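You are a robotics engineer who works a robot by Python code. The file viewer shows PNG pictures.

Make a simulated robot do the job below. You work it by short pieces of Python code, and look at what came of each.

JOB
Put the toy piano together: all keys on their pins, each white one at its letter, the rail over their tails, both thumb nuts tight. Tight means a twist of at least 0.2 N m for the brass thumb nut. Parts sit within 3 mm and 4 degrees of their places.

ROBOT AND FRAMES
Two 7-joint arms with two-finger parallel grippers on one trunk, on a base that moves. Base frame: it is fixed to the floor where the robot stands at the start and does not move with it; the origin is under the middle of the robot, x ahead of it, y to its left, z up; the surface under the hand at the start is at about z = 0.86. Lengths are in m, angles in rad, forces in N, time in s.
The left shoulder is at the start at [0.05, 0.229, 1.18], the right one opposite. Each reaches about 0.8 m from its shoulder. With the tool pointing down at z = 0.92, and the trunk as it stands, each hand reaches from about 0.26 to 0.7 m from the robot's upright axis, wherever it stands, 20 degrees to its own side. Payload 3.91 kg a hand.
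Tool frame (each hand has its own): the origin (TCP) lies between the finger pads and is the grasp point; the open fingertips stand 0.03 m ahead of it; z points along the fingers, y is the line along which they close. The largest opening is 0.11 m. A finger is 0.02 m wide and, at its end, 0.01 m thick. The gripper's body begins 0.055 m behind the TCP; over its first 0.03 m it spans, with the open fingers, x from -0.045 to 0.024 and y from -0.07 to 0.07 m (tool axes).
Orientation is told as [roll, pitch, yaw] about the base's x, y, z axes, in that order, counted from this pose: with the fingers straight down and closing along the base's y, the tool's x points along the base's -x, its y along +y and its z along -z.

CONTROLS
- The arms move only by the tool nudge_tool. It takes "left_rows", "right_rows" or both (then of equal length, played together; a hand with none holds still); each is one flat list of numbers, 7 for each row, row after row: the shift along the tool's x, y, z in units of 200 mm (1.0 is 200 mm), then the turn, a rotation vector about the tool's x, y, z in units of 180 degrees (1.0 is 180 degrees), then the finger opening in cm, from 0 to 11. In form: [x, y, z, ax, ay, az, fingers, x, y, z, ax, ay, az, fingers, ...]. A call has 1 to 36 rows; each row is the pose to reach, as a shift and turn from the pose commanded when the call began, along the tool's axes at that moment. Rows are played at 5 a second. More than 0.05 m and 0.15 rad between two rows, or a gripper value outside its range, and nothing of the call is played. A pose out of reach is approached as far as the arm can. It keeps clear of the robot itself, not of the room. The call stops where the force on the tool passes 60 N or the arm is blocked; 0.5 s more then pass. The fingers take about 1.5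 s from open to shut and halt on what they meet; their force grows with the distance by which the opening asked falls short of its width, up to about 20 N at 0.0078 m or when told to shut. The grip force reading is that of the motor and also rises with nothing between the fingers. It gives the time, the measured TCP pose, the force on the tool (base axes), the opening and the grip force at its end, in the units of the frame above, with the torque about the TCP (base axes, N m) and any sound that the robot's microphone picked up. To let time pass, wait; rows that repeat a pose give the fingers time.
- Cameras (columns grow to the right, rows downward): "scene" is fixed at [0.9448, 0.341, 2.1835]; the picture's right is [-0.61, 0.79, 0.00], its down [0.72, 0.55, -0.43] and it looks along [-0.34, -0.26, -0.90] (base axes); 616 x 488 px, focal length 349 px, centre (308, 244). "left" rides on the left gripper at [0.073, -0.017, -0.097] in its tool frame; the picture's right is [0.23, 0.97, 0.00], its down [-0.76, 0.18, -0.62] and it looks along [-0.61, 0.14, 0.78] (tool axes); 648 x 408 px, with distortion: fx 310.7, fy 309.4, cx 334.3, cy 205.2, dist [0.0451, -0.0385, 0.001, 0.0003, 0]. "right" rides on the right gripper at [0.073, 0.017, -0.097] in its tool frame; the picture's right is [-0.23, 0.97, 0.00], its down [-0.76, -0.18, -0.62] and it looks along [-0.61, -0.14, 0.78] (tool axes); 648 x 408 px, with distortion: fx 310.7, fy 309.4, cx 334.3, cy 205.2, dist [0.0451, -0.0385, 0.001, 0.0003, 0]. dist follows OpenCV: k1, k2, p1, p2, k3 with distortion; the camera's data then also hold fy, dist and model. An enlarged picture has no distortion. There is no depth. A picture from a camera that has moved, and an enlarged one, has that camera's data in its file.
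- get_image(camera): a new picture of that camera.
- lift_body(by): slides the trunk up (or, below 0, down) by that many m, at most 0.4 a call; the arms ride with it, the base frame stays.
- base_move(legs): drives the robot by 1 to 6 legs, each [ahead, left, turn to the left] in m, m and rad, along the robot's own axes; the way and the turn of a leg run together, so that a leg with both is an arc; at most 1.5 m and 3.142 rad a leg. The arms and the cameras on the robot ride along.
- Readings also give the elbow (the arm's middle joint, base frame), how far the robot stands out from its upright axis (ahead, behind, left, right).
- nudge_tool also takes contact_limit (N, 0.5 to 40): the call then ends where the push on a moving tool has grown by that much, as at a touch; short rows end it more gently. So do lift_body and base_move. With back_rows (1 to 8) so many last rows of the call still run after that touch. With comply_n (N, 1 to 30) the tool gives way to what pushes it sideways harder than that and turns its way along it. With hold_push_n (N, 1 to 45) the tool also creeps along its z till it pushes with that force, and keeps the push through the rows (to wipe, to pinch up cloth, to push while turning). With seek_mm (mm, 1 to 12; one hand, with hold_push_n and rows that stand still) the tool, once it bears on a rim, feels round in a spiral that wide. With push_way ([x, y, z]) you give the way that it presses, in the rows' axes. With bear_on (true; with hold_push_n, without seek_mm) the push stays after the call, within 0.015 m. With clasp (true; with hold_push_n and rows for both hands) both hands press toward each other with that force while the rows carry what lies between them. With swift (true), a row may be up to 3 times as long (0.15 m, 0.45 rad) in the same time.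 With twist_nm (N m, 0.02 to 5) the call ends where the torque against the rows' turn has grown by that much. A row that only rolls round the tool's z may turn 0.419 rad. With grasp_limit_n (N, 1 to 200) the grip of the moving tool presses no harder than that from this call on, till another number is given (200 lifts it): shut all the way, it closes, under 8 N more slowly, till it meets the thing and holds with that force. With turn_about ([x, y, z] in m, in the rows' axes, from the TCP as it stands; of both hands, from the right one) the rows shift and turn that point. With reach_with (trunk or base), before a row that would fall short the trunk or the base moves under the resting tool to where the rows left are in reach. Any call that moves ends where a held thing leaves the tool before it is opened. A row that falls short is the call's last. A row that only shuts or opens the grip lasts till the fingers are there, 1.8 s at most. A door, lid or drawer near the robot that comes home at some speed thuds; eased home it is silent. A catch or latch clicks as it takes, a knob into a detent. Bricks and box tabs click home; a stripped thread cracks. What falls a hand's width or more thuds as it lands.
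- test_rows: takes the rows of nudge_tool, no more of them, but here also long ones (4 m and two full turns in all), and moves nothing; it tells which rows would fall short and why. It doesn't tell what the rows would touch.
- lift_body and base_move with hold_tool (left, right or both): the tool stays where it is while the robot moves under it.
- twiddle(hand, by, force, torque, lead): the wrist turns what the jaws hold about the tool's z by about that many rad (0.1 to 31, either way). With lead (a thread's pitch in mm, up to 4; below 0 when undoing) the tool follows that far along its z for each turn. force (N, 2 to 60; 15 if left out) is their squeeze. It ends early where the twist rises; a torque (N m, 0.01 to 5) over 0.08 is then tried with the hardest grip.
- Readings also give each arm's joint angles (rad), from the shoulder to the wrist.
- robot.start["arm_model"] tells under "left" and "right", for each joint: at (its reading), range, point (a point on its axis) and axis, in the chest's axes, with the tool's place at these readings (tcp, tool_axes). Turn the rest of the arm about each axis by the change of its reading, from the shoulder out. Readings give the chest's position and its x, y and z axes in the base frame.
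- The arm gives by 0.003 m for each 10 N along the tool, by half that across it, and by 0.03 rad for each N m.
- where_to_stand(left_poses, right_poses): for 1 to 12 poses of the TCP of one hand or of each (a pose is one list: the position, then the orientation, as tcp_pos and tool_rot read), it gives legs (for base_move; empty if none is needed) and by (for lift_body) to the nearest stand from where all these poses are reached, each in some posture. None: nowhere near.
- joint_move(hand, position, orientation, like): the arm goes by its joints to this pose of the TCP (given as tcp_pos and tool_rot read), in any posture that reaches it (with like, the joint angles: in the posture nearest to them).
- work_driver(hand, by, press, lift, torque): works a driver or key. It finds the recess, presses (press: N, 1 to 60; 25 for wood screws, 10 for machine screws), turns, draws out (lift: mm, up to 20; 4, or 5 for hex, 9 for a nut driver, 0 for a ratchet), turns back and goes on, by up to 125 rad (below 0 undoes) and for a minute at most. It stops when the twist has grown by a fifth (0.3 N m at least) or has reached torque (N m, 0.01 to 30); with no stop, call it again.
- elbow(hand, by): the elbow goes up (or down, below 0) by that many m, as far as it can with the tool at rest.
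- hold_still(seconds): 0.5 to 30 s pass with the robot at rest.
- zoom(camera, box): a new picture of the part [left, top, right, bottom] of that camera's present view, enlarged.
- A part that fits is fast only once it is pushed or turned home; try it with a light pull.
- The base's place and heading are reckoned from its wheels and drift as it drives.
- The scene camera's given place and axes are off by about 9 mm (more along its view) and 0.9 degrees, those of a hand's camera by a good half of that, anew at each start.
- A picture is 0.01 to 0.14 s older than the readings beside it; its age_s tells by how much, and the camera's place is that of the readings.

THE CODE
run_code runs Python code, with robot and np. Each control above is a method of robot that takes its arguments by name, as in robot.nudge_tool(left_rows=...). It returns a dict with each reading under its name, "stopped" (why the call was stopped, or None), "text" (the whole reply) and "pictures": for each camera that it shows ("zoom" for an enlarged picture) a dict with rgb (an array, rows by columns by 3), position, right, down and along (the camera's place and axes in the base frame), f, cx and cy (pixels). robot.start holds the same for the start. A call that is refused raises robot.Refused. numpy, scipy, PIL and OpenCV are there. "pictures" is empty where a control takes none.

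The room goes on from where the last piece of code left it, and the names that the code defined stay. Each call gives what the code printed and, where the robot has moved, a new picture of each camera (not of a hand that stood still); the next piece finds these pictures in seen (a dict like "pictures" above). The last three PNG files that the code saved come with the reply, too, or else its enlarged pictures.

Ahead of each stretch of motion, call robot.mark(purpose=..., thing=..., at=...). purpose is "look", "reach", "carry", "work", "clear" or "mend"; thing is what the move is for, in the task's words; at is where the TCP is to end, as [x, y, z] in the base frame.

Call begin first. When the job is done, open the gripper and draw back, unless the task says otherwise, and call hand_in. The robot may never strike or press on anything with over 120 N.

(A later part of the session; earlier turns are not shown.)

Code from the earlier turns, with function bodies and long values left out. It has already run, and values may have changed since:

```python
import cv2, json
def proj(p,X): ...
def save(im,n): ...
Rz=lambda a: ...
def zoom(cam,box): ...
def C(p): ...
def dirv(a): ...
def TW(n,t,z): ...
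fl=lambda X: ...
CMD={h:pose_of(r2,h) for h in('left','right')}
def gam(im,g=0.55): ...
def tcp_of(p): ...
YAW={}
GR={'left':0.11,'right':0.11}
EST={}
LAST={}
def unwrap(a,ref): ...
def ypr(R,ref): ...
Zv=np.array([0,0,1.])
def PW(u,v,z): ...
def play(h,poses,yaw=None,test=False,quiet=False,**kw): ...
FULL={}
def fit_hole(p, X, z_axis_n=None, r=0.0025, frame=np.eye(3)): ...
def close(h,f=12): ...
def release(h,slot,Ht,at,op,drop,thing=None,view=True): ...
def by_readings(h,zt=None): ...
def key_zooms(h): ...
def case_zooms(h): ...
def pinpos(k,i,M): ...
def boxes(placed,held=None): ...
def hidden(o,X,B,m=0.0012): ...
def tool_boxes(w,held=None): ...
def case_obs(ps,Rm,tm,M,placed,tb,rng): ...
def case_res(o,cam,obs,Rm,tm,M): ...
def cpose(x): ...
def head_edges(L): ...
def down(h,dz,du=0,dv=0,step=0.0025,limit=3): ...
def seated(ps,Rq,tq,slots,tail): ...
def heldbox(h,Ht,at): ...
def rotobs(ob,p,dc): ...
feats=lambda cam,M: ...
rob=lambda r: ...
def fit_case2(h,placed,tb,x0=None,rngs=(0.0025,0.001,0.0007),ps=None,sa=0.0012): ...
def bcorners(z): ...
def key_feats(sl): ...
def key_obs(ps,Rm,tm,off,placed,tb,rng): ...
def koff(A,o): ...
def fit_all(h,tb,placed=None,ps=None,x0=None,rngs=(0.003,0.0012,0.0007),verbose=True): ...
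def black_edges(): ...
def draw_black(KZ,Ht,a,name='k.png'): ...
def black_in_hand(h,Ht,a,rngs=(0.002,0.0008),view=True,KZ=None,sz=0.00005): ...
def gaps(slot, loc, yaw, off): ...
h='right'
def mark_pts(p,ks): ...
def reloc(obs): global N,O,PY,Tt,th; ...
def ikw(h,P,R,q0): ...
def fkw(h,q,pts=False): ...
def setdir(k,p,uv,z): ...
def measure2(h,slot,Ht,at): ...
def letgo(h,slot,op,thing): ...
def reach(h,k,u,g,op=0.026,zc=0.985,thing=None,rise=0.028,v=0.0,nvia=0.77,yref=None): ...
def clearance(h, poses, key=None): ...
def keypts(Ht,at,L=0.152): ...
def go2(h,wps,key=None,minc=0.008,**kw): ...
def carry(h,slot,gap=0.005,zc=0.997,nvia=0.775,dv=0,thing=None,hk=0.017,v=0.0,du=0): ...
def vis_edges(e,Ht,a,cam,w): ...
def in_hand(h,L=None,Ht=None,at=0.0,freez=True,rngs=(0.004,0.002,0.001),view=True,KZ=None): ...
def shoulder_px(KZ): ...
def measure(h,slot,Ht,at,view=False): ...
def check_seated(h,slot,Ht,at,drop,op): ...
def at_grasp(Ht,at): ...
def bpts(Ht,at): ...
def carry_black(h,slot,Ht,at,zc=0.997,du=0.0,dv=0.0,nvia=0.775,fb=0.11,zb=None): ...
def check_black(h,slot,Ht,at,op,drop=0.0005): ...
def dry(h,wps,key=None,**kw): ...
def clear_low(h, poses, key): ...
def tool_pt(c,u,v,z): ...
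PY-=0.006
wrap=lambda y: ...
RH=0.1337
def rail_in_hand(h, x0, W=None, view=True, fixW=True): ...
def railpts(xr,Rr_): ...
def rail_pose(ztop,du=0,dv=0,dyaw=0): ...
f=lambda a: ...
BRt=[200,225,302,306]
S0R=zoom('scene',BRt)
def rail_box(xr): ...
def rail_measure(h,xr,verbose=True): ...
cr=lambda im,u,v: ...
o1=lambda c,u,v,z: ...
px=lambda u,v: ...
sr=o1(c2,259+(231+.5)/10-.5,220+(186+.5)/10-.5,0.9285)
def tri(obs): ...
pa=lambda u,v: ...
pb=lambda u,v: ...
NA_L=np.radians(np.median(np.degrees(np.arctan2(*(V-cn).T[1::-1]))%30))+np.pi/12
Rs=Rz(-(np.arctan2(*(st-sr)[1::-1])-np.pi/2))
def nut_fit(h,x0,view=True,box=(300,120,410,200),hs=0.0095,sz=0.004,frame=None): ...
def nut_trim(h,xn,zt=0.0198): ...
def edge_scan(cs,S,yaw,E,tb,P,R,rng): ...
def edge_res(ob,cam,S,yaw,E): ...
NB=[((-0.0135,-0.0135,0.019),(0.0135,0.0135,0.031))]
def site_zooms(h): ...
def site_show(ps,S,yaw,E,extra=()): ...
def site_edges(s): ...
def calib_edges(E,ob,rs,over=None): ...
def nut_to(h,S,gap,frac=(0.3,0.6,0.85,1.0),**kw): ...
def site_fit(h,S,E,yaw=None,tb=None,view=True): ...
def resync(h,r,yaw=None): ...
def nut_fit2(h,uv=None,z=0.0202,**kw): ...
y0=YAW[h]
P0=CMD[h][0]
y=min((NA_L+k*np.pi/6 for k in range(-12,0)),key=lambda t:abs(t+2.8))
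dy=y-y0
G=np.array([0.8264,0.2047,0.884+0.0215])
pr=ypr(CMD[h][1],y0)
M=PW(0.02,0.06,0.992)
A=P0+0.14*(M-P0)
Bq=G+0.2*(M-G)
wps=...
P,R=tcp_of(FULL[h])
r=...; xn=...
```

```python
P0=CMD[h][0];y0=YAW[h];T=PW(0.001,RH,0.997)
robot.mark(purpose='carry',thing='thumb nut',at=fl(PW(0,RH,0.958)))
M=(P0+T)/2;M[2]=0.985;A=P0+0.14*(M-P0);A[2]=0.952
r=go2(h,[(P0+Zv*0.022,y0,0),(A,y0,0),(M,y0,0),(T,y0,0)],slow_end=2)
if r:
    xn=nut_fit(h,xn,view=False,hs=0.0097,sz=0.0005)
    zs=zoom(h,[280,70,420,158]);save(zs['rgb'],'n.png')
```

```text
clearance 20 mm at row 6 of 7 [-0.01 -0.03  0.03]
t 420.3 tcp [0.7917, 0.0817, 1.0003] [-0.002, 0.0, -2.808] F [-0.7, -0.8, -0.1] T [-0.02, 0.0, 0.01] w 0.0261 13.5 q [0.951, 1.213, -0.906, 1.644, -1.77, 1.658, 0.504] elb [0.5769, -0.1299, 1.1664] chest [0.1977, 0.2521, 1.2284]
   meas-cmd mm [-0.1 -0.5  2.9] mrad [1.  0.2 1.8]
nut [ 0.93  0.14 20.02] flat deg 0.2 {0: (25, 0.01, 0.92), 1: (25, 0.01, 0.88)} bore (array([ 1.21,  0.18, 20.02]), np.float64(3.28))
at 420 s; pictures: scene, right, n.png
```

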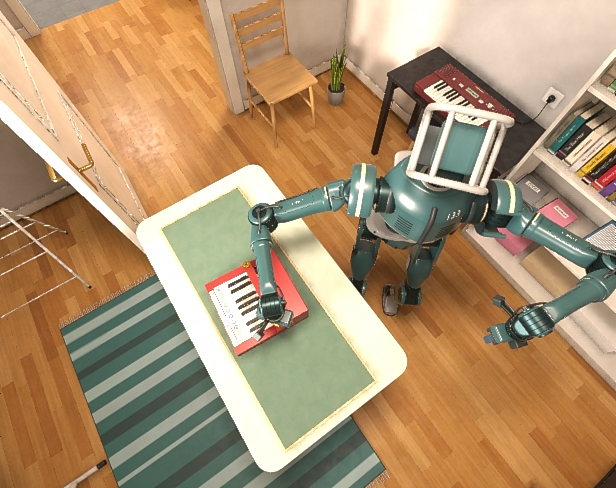

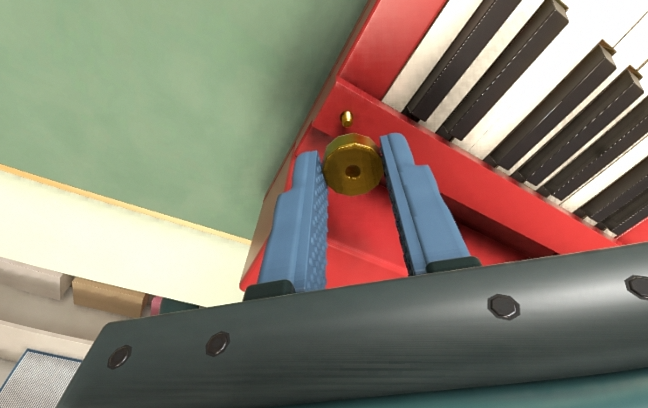

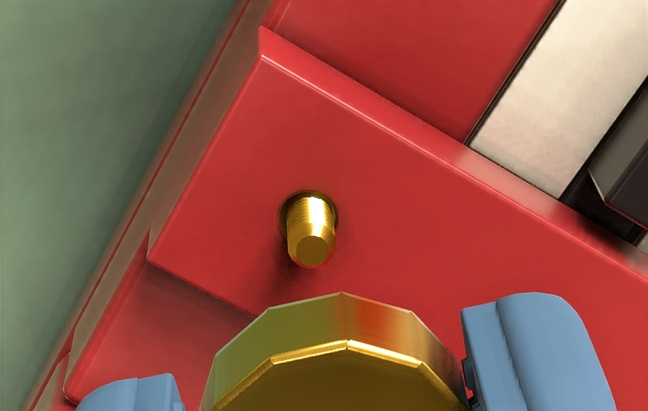

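```python
P,R=tcp_of(FULL[h]);print(P,EST[h][0])
PSk=[zoom(h,b) for b in ([380,0,560,113],[480,20,648,126],[420,80,600,193],[490,110,648,210])]
Rm,tm,off,xc,_=fit_all(h,tool_boxes(0.027)+NB,ps=PSk)
Sm=Rm@np.array([0,RH,0.9285])+tm;S=o1(C(zs),312,250,Sm[2]);print('model tip',Sm,'seen',S,((S-Sm)@Rz(PY)*1e3).round(2))
cz=C(zs);c1,c2_=o1(cz,262,55,Sm[2]-0.0095),o1(cz,147,260,Sm[2]-0.0095);print('rail end width',np.linalg.norm(c1-c2_),(((c1+c2_)/2-S)@Rz(PY)*1e3).round(2))
print('tip in tool',(R.T@(S-P)*1e3).round(2))
a_=np.array
EL=[(a_([-0.015,-0.10,-0.0098]),a_([-0.015,0.012,-0.0098]),a_([-1.,0,0])),(a_([0.015,-0.10,-0.0215]),a_([0.015,-0.02,-0.0215]),a_([1.,0,0])),
    (a_([0.025,0.015,-0.022]),a_([0.10,0.015,-0.022]),a_([0,1.,0])),(a_([0.02,-0.0168,-0.0225]),a_([0.10,-0.0168,-0.0225]),a_([0,-1.,0])),(a_([-0.013,0.0145,-0.0098]),a_([0.013,0.0145,-0.0098]),a_([0,1.,0]))]
def site_zooms(h): return [zoom(h,b) for b in ([280,0,460,113],[380,60,580,186],[260,70,440,183])]
ps=site_zooms(h);cs=[C(p) for p in ps];tb=tool_boxes(0.027)+NB
ob,cam=edge_scan(cs,S,PY,EL,tb,P,R,0.0015);rs=edge_res(ob,cam,S,PY,EL)
for i in range(5): print(i,(rs[ob[:,0]==i]*1e3).round(1))
site_show(ps,S,PY,EL,[dirv(t)*0.002 for t in np.arange(0,6.28,0.6)]+[dirv(t)*0.003-Zv*0.0095 for t in np.arange(0,6.28,0.6)])
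```

```text
[0.79325365 0.08264847 1.00027621] [0.79286524 0.08241135 1.00028216]
case [ 1.94  0.02  0.5  -0.65 -0.17  0.35] pins 0 0 keys 169 0.99 {'B7': [-0.12, 0.23, 0.28], 'C8': [-0.11, -0.45, -0.43], 'A6': [-0.09, 0.3, 0.3], 'E10': [-0.11, 0.34, -0.07], 'G5': [-0.08, -0.23, -0.12], 'D9': [0.38, 0.17, 0.25], 'F4': [0.04, 0.0, 0.0], 'E3': [0.08, -0.38, -0.19], 'C1': [0.0, 0.0, 0.0], 'D2': [0.0, 0.0, 0.0]}
model tip [0.79404819 0.08328851 0.92935948] seen [0.7937561  0.08340581 0.92935948] [-0.31 -0.01  0.  ]
rail end width 0.02959917228940623 [-0.25 15.31 -9.5 ]
tip in tool [ 0.7  -0.55 70.92]
0 [0.2 0.1 0.2]
1 [-0.8 -0.3 -0.3 -0.4 -0.3 -0.3 -0.3 -0.3 -0.3 -0.3 -0.3 -0.7  0.  -0.7
 -0.6 -0.6 -0.6 -0.6 -0.6 -0.6 -0.6 -0.6 -0.6 -0.6 -0.5 -0.6 -0.7 -0.3
 -0.3 -0.3]
2 [-1.4 -1.4 -1.4 -1.4 -1.4 -1.4 -1.4 -1.4 -1.4 -1.4 -1.4 -1.4]
3 [-0.4 -0.4 -0.4 -0.4 -0.4 -0.4 -0.3 -0.3 -0.3 -0.3 -0.3 -0.3 -0.3 -0.3
 -0.3 -0.2 -0.2 -0.2 -0.2]
4 [1.2 1.2 1.2 1.2 1.2 1.2 1.2 1.2 1.2 1.2 1.1 1.1 1.1 1.1 1.1 1.1 1.1 1.1
 1.1 1.1 1.1 1.1 1.1 1.1 1.1 1.1 1.1 1.1 1.1 1.1]
at 420 s; pictures: e.png
```

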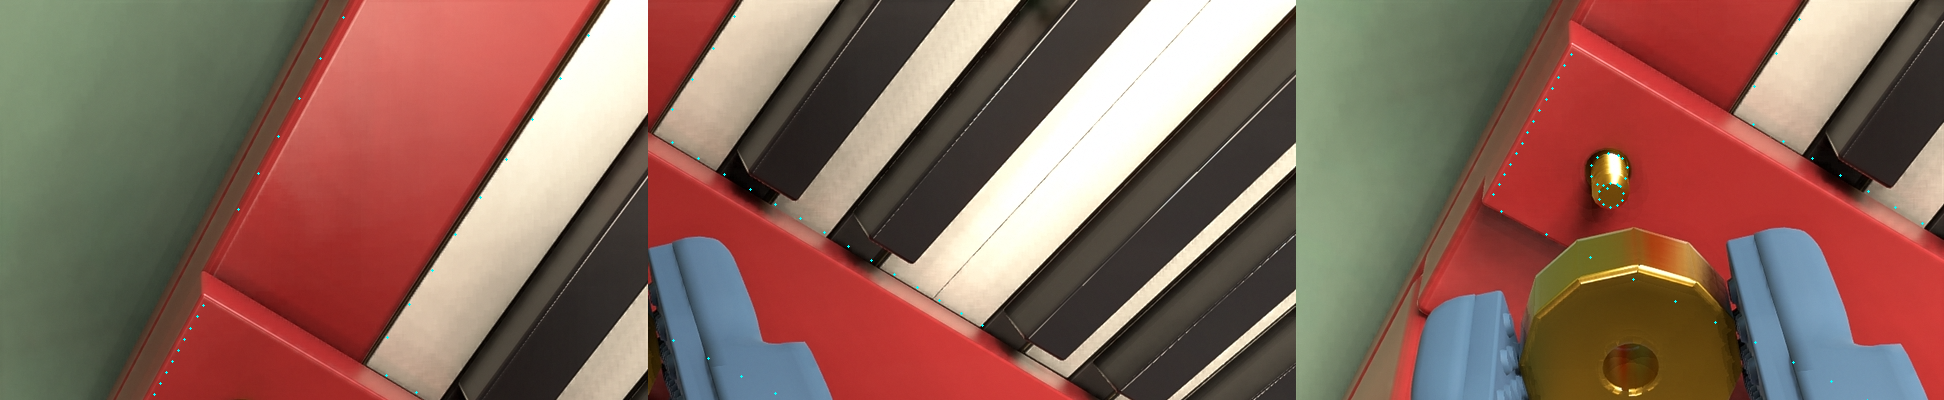

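```python
NBOT=np.array([0.0006,0.0001,0.0346])
r=nut_to(h,S,0.003)
def stud_by_keys(h):
    PSk=[zoom(h,b) for b in ([380,0,560,113],[480,20,648,126],[420,80,600,193],[490,110,648,210])]
    Rm,tm,off,xc,_=fit_all(h,tool_boxes(LAST[h][h+'_width']+0.001)+NB,ps=PSk,verbose=False);P,R=tcp_of(FULL[h])
    S=Rm@np.array([-0.0003,RH,0.9285])+tm;e=P+R@NBOT-S;print('case',(xc*1e3).round(2),'nut bottom - tip (u,v,z)',(e@Rz(PY)*1e3).round(2),'tip in tool',(R.T@(S-P)*1e3).round(2));return S,e
S2,e=stud_by_keys(h)
```

```text
move [ -0.11   0.65 -33.32]
t 421.4 tcp [0.7922, 0.0821, 0.9657] [-0.001, -0.001, -2.807] F [-0.1, -0.2, -0.6] T [-0.03, -0.03, -0.02] w 0.0261 13.5 q [0.894, 1.197, -0.932, 1.618, -1.801, 1.578, 0.496] elb [0.5759, -0.1267, 1.155] chest [0.1978, 0.2521, 1.2284]
   meas-cmd mm [ 1.  -2.2  1.6] mrad [0.3 1.7 2.9]
case [ 2.   -1.51 -0.41  1.7   0.55 -0.18] nut bottom - tip (u,v,z) [ 1.64 -0.17  2.49] tip in tool [-0.48 -1.15 37.09]
at 421 s; pictures: scene, right, 1367_zoom.png, 1368_zoom.png, 1369_zoom.png
```

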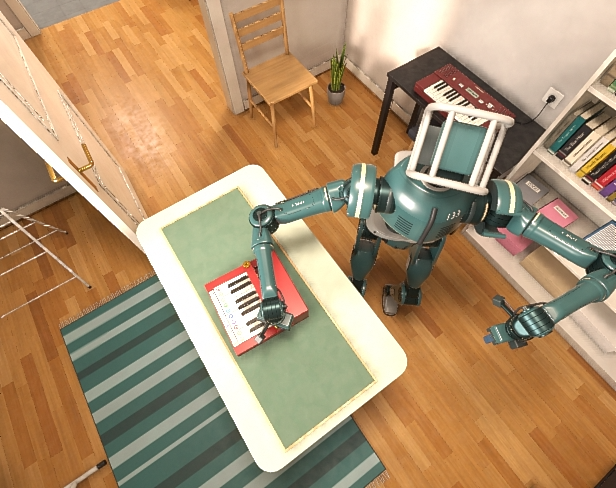

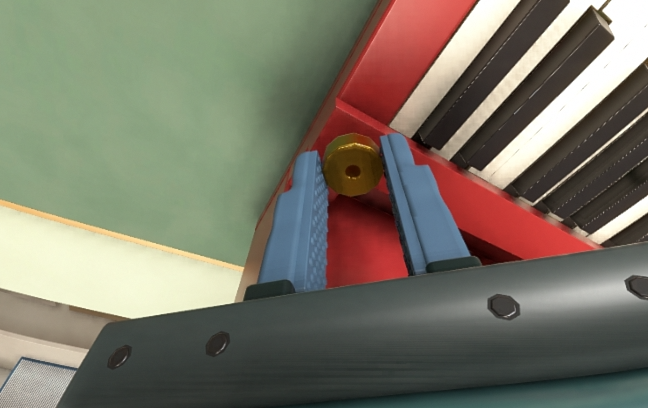

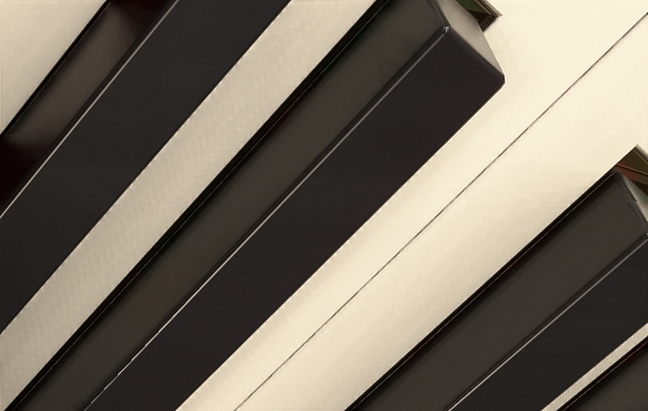

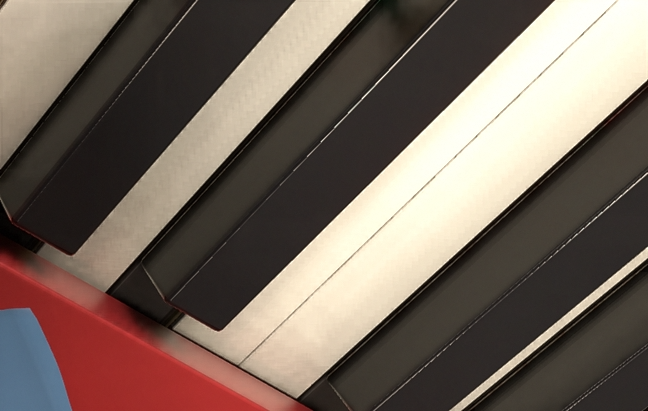

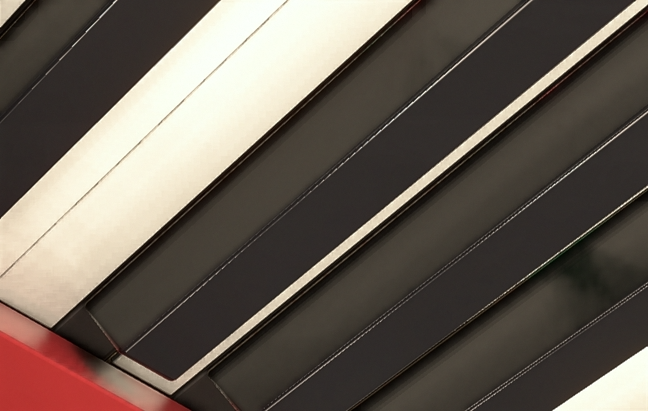

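```python
ELc=calib_edges(EL,ob,rs,{1:-0.00035})
ELc=[ELc[1],ELc[3],ELc[4]]
S3,e=site_fit(h,S2,ELc)
P,R=tcp_of(FULL[h]);cz=zoom(h,[300,75,400,138]);save(cz['rgb'],'z.png');print('corner predicted',proj(C(cz),S3+(c1-S)))
```

```text
site [ 0.13  0.09 -0.02  1.04] [(22, -0.02), (17, 0.0), (25, -0.0)]
nut bottom - stud tip (u,v,z) mm [ 1.56 -0.3   2.51]
corner predicted [235.5761322 207.7073275]
at 421 s; pictures: e.png, z.png
```

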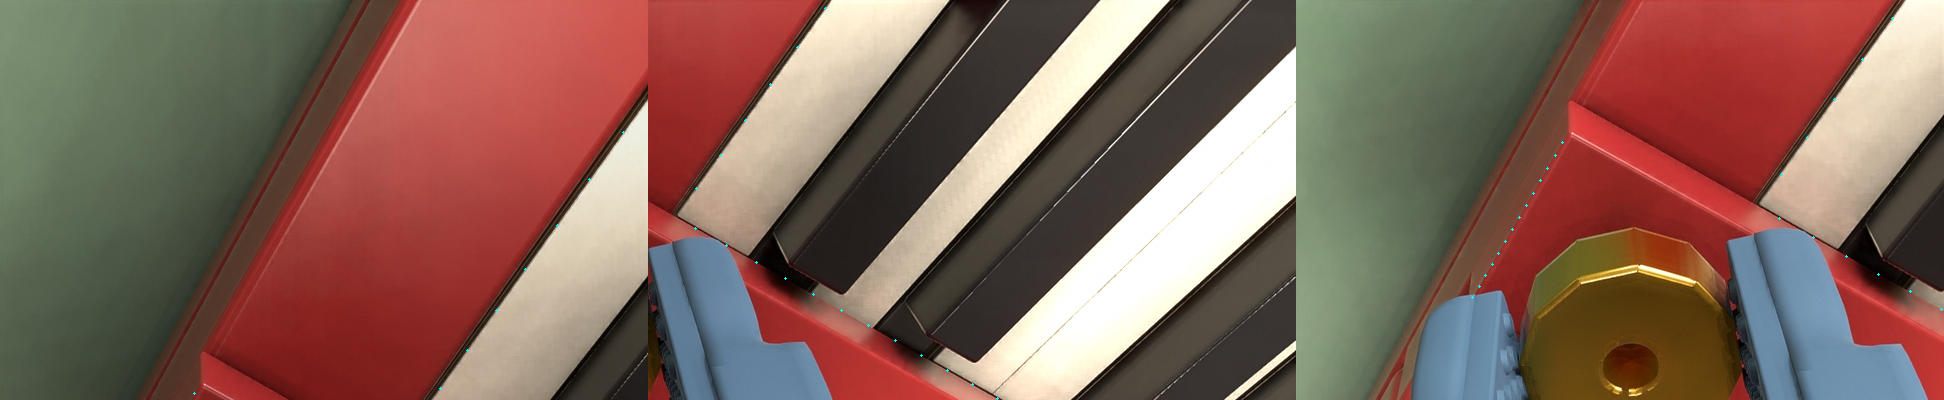

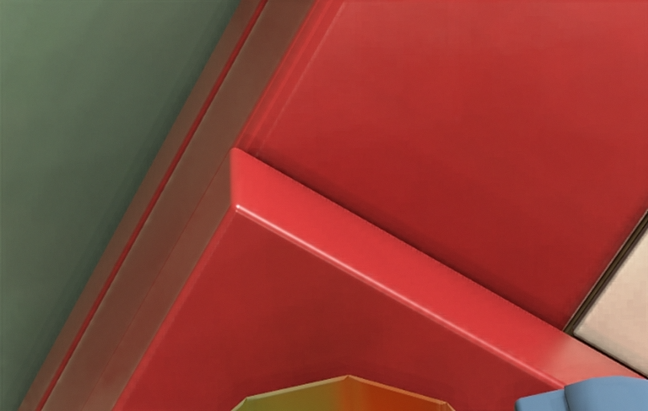

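```python
P,R=CMD[h];d=dirv(PY)*(-0.0015)+dirv(PY+np.pi/2)*0.0003
r=play(h,[(P+d-Zv*z_,R,0) for z_ in np.arange(0.0005,0.0115,0.0012)],contact_limit=3.5)
S3,e=site_fit(h,S3,ELc,view=False);xn=nut_fit(h,[0.0006,0,0.0206,0],hs=0.0097,sz=0.0005)
P,R=tcp_of(FULL[h]);print('nut top - tip',((P+R@xn[:3]-S3)@Rz(PY)*1e3).round(2))
```

```text
t 423.5 tcp [0.7909, 0.0838, 0.9572] [0.001, 0.001, -2.807] F [1.1, -1.7, 0.7] T [-0.01, -0.01, -0.01] w 0.0261 13.1 q [0.878, 1.197, -0.937, 1.625, -1.81, 1.56, 0.504] elb [0.5762, -0.1271, 1.1546] chest [0.1978, 0.252, 1.2284]
   > stopped in row 8 (right hand): the force on the tool changed by as much as was asked; the commanded pose now lies on the row's line, as far along as the tool got
   meas-cmd mm [ 0.1 -0.8 -0. ] mrad [-1.5 -1.5  2.1]
site [-0.82  1.65  0.23 -1.57] [(20, -0.0), (15, 0.02), (17, 0.01)]
nut bottom - stud tip (u,v,z) mm [-0.19 -0.26 -4.98]
nut [ 1.01  0.15 20.19] flat deg 0.1 {0: (25, 0.01, 0.92), 1: (25, 0.0, 0.96)} bore (array([ 1.29,  0.22, 20.19]), np.float64(3.27))
nut top - tip [0.11 0.   9.43]
at 424 s; pictures: scene, right, n.png
```

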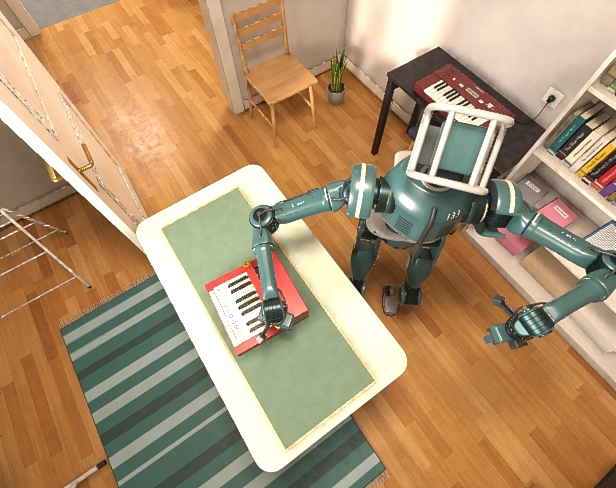

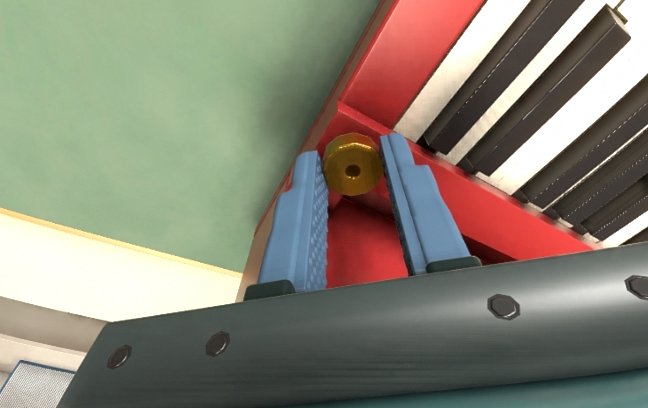

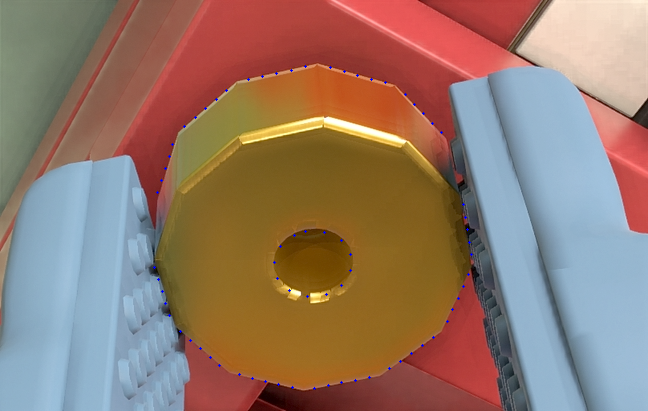

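```python
robot.mark(purpose='work',thing='thumb nut',at=fl(EST[h][0]-Zv*0.0044))
r=robot.twiddle(hand=h,by=8.37,force=15,torque=0.3,lead=1.0)
resync(h,r);print(r['text'].split('stops so far')[1],r['stopped'])
p_=zoom(h,[300,120,410,200]);g_=cv2.GaussianBlur(p_['rgb'].astype(np.float32).sum(2),(0,0),12)[200:320,250:380];v_,u_=np.unravel_index(g_.argmin(),g_.shape)
xn=nut_fit2(h,(u_+250,v_+200),z=0.0206,hs=0.0097)
S3,e=site_fit(h,S3,ELc,view=False);P,R=tcp_of(FULL[h]);print('nut top - tip',((P+R@xn[:3]-S3)@Rz(PY)*1e3).round(2))
```

```text
t 450.4 tcp [0.79, 0.0824, 0.9569] [-0.002, 0.001, 1.385] F [0.2, 0.3, -0.5] T [0.0, -0.02, -0.01] w 0.041 0.0 q [0.728, 1.141, -0.723, 1.62, -1.887, 1.637, 2.569] elb [0.5702, -0.118, 1.1326] chest [0.1977, 0.2522, 1.2284]
   > right_mean force: [0.11, 0.29, -0.04]
   > fingers rolled: 8.378
   > strokes: 4
: 1
fingers rolled: 8.378
strokes: 4 None
nut [ 0.41  0.15 20.83] flat deg -0.9 {0: (30, -0.0, 0.97), 1: (30, 0.0, 0.97)} bore (array([ 0.52,  0.15, 20.83]), np.float64(3.38))
site [ 0.3   0.21  0.01 -0.03] [(15, -0.02), (9, -0.02)]
nut bottom - stud tip (u,v,z) mm [-0.46 -0.8  -5.69]
nut top - tip [-0.59 -0.63  8.09]
at 450 s; pictures: scene, right, n.png
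```

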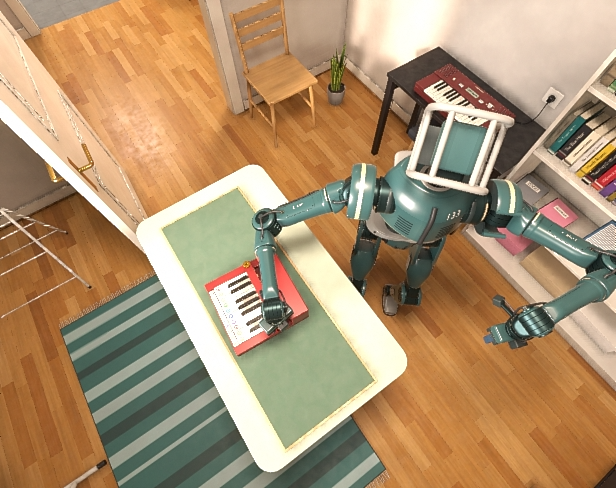

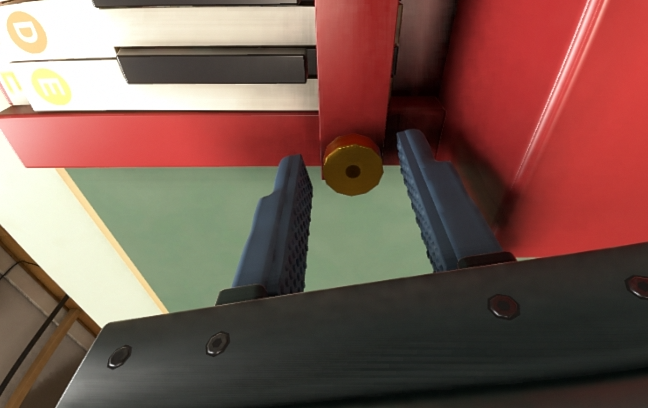

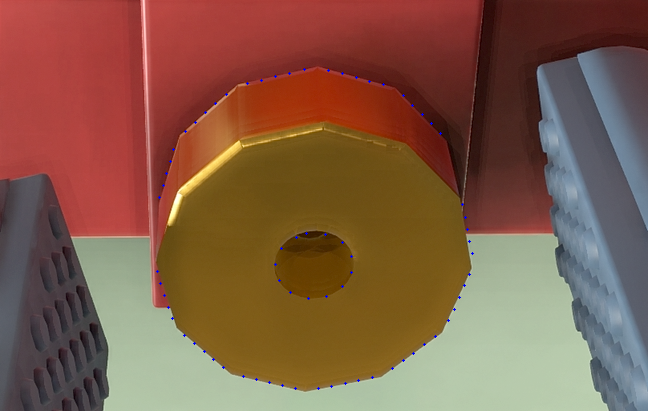

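```python
rows=[]
for i in range(1,6): rows+=[0,0,0,0,0,-0.4185*i/np.pi,3.6]
r=robot.nudge_tool(right_rows=rows);print(r['stopped'])
r=robot.twiddle(hand=h,by=28,force=15,torque=0.3,lead=1.0)
resync(h,r);GR[h]=0.041;print(r['text'].split('stops so far')[1],r['stopped'])
p_=zoom(h,[300,120,410,200]);g_=cv2.GaussianBlur(p_['rgb'].astype(np.float32).sum(2),(0,0),12)[200:320,250:380];v_,u_=np.unravel_index(g_.argmin(),g_.shape)
xn=nut_fit2(h,(u_+250,v_+200),z=0.0206,hs=0.0097);P,R=tcp_of(FULL[h]);print('left nut top',P+R@xn[:3])
```

```text
None
t 521.0 tcp [0.7905, 0.0847, 0.9533] [-0.001, 0.0, 1.388] F [-0.2, -0.7, 0.2] T [0.0, 0.02, 0.0] w 0.0398 0.1 q [0.672, 1.112, -0.644, 1.618, -1.923, 1.665, 2.557] elb [0.5703, -0.1178, 1.1239] chest [0.1977, 0.2522, 1.2284]
   > right_mean force: [0.24, 0.37, 0.06]
   > fingers rolled: 20.944
   > strokes: 8
: 1
fingers rolled: 20.944
strokes: 8 None
nut [ 1.07 -0.46 20.88] flat deg -9.1 {0: (30, -0.01, 0.97), 1: (30, -0.01, 0.83)} bore (array([ 1.16, -0.44, 20.88]), np.float64(3.37))
left nut top [0.79192072 0.08390639 0.93308467]
at 521 s; pictures: scene, n.png
```

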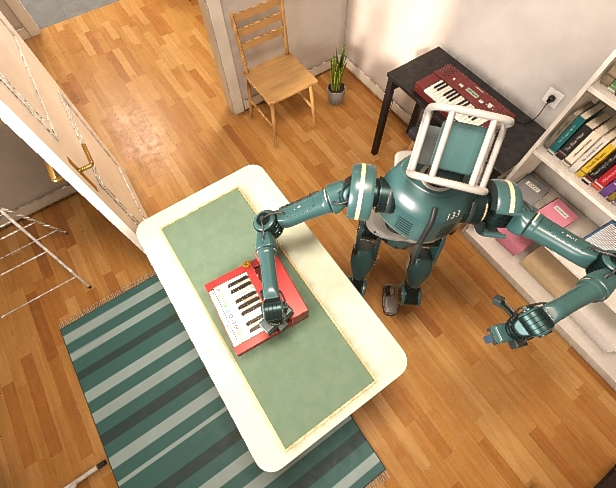

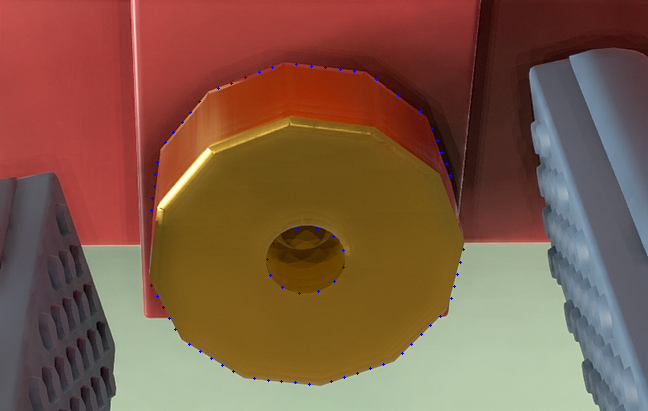

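```python
r=robot.twiddle(hand=h,by=6.28,force=15,torque=0.3,lead=1.0)
resync(h,r);GR[h]=0.041;print(r['text'].split('stops so far')[1],r['stopped'])
p_=zoom(h,[300,120,410,200]);g_=cv2.GaussianBlur(p_['rgb'].astype(np.float32).sum(2),(0,0),12)[200:320,250:380];v_,u_=np.unravel_index(g_.argmin(),g_.shape)
xn=nut_fit2(h,(u_+250,v_+200),z=0.0206,hs=0.0097);P,R=tcp_of(FULL[h]);print('left nut top',P+R@xn[:3])
S4R=zoom('scene',BRt);save(np.hstack([S0R['rgb'],S4R['rgb']]),'s.png')
```

```text
t 562.0 tcp [0.7923, 0.0824, 0.9534] [-0.002, -0.009, -2.813] F [-1.1, 0.1, -0.3] T [0.02, -0.02, -0.02] w 0.0403 0.1 q [0.771, 1.154, -0.791, 1.607, -1.859, 1.609, 0.487] elb [0.5715, -0.1219, 1.1372] chest [0.1977, 0.2522, 1.2284]
   > right_mean force: [-0.13, -0.19, -0.12]
   > fingers rolled: 5.184
   > strokes: 5
   > stopped: the twist at the wrist rose to the torque asked for
: 1
fingers rolled: 5.184
strokes: 5
stopped: the twist at the wrist rose to the torque asked for the twist at the wrist rose to the torque asked for
nut [2.000e-02 1.200e-01 2.035e+01] flat deg -6.3 {0: (35, -0.0, 0.91), 1: (25, 0.0, 0.88)} bore (array([ 0.24,  0.13, 20.35]), np.float64(3.26))
left nut top [0.79355597 0.08337873 0.93373614]
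at 562 s; pictures: scene, right, n.png, s.png
```

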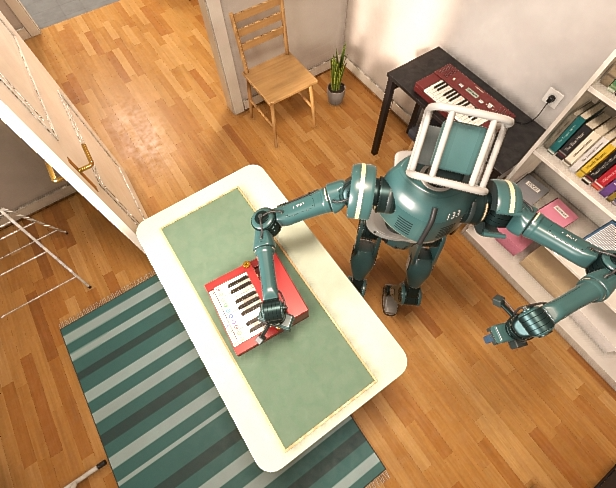

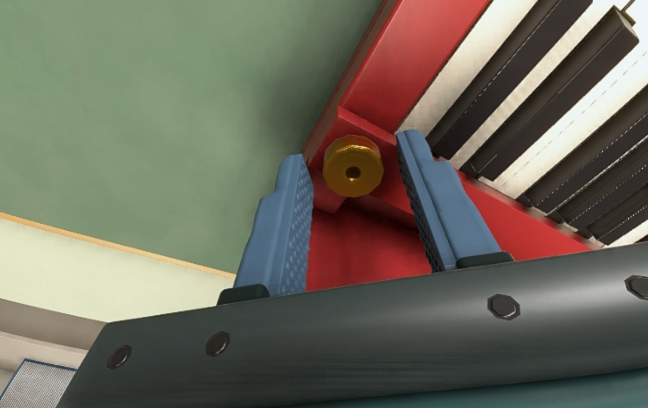

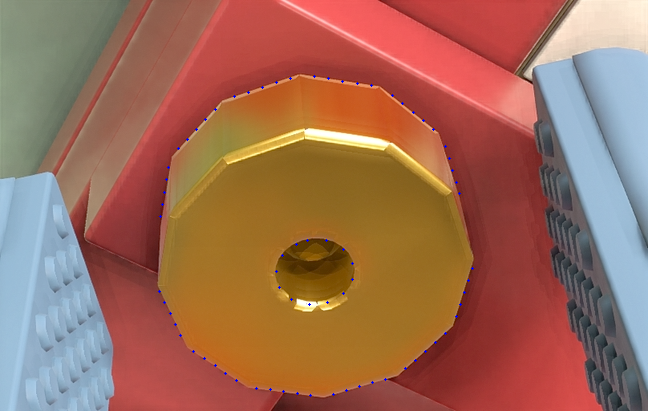

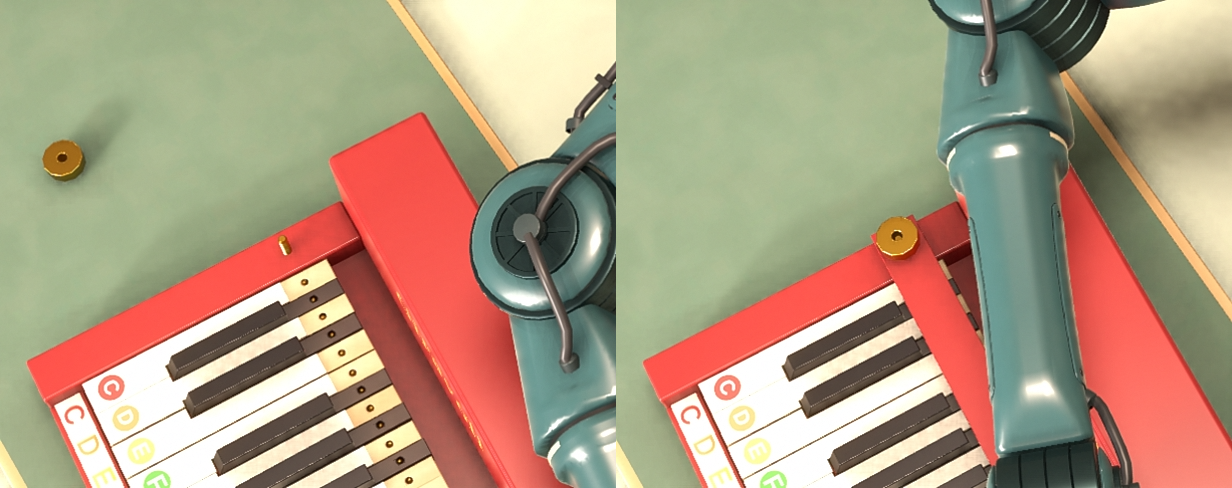

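```python
S3,e=site_fit(h,S3,ELc,view=False);P,R=tcp_of(FULL[h]);print('nut top - tip',((P+R@xn[:3]-S3)@Rz(PY)*1e3).round(2))
S4,e=stud_by_keys(h);print('by keys: nut top - tip',((P+R@xn[:3]-S4)@Rz(PY)*1e3).round(2))
# nut top's height from its offset to the stud's axis, as the scene camera sees the right one
c=C(S4R)
for zz in(0.931,0.933,0.935):
    hl=fit_hole(c,np.r_[sr[:2],zz],r=0.0033);print(zz,((hl[0]-sr)@Rs.T*1e3).round(2),hl[1:])
zz_=zoom(h,[290,85,410,161]);save(gam(zz_['rgb'],0.7),'z.png')
```

```text
site [ 0.75 -0.57 -0.07 -2.04] [(3, 0.02), (15, 0.01), (17, -0.0)]
nut bottom - stud tip (u,v,z) mm [ 0.03  0.26 -9.22]
nut top - tip [-0.3  -0.11  5.03]
case [ 1.8   0.04  0.07 -0.55  0.47 -0.13] nut bottom - tip (u,v,z) [ 0.29  0.31 -9.55] tip in tool [ 0.11  0.11 25.05]
by keys: nut top - tip [-0.04 -0.06  4.7 ]
0.931 [ 0.01 -0.85  2.5 ] (np.float64(0.0033723433032246245), 24)
0.933 [0.07 0.02 4.5 ] (np.float64(0.003358546865610791), 24)
0.935 [0.12 0.91 6.5 ] (np.float64(0.003350365286214362), 24)
at 562 s; pictures: z.png
```

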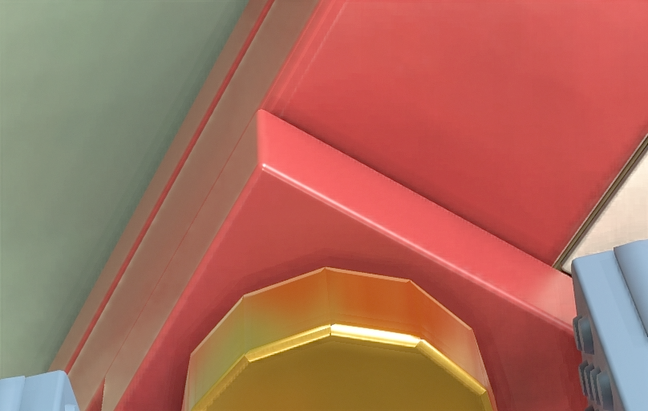

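```python
P0=CMD[h][0];YAW[h]=unwrap(YAW[h],-2.8);y0=YAW[h];Tg=TW(0.56,0.47,1.09);pr=ypr(CMD[h][1],y0)
robot.mark(purpose='clear',thing='thumb nut',at=fl(Tg))
wps=[(P0+Zv*0.03,y0,0.041),(P0+0.18*(Tg-P0)*[1,1,0]+Zv*0.09,y0,0.06),(Tg,y0,0.08)]
r=go2(h,wps,slow_end=1.5)
a=zoom('scene',[196,238,326,362]);b=zoom('scene',[200,262,302,343]);c_=zoom('scene',[205,295,307,376])
save(np.hstack([a['rgb'][:488],b['rgb'][:488],c_['rgb'][:488]]),'s.png')
```

```text
clearance 17 mm at row 1 of 9 [-0.01 -0.03  0.03]
t 564.3 tcp [0.6857, 0.2542, 1.0898] [-0.002, 0.001, -2.817] F [-0.6, 0.2, -0.5] T [0.0, -0.03, 0.01] w 0.08 0.1 q [1.407, 0.899, -1.204, 1.915, -1.588, 1.826, 1.157] elb [0.6377, -0.033, 1.2032] chest [0.1974, 0.2526, 1.2299]
   meas-cmd mm [ 0.8 -0.5  0.7] mrad [ 2.4  0.  -2.9]
at 564 s; pictures: scene, right, s.png
```

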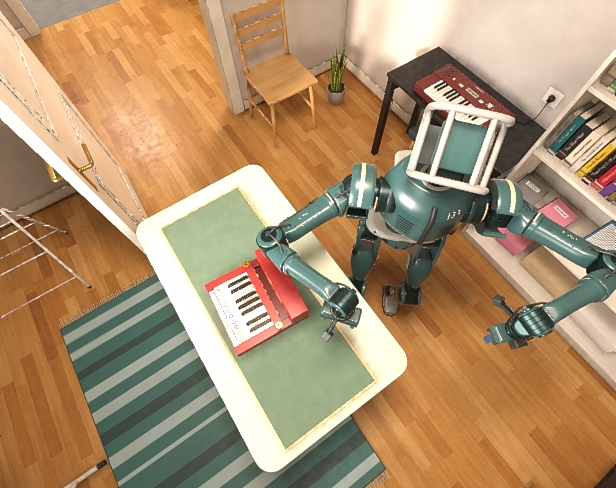

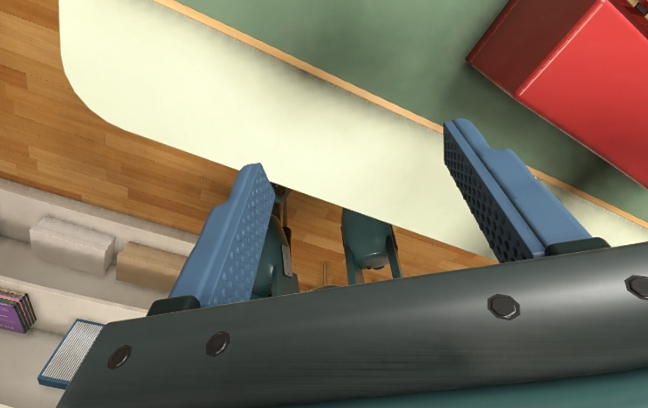

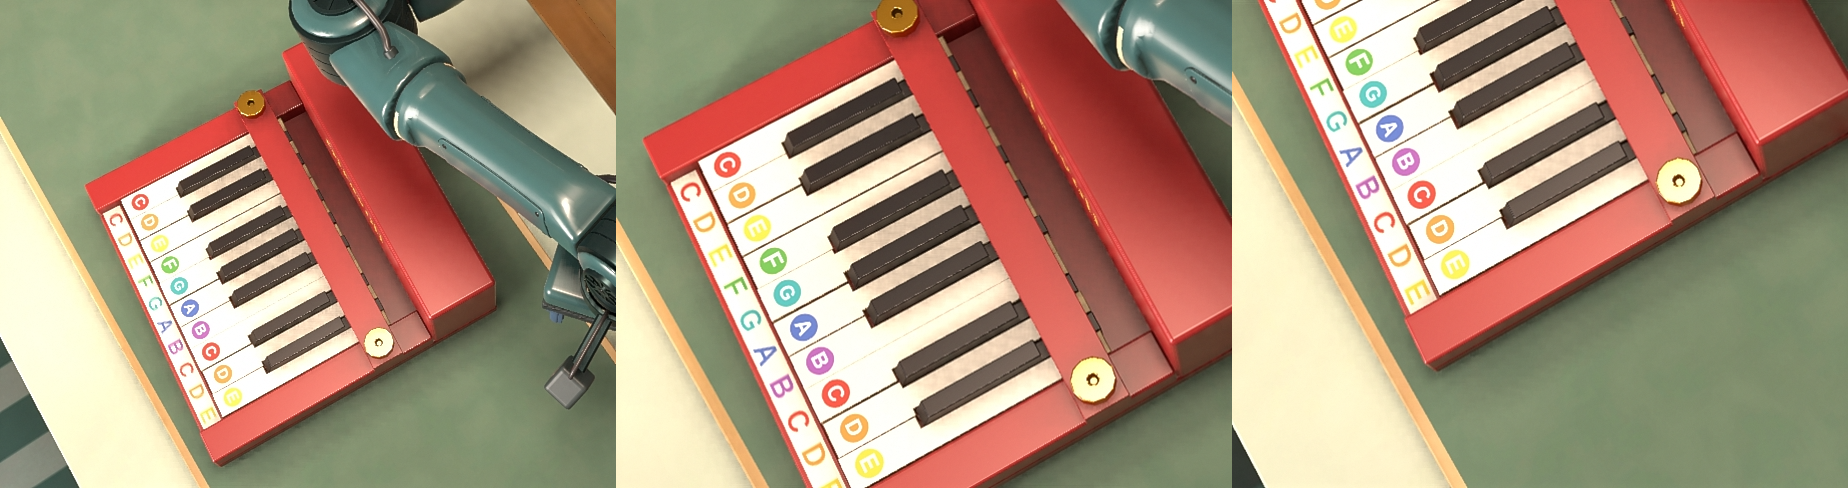

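Request:
hand_in()

```text
Handed in.
```

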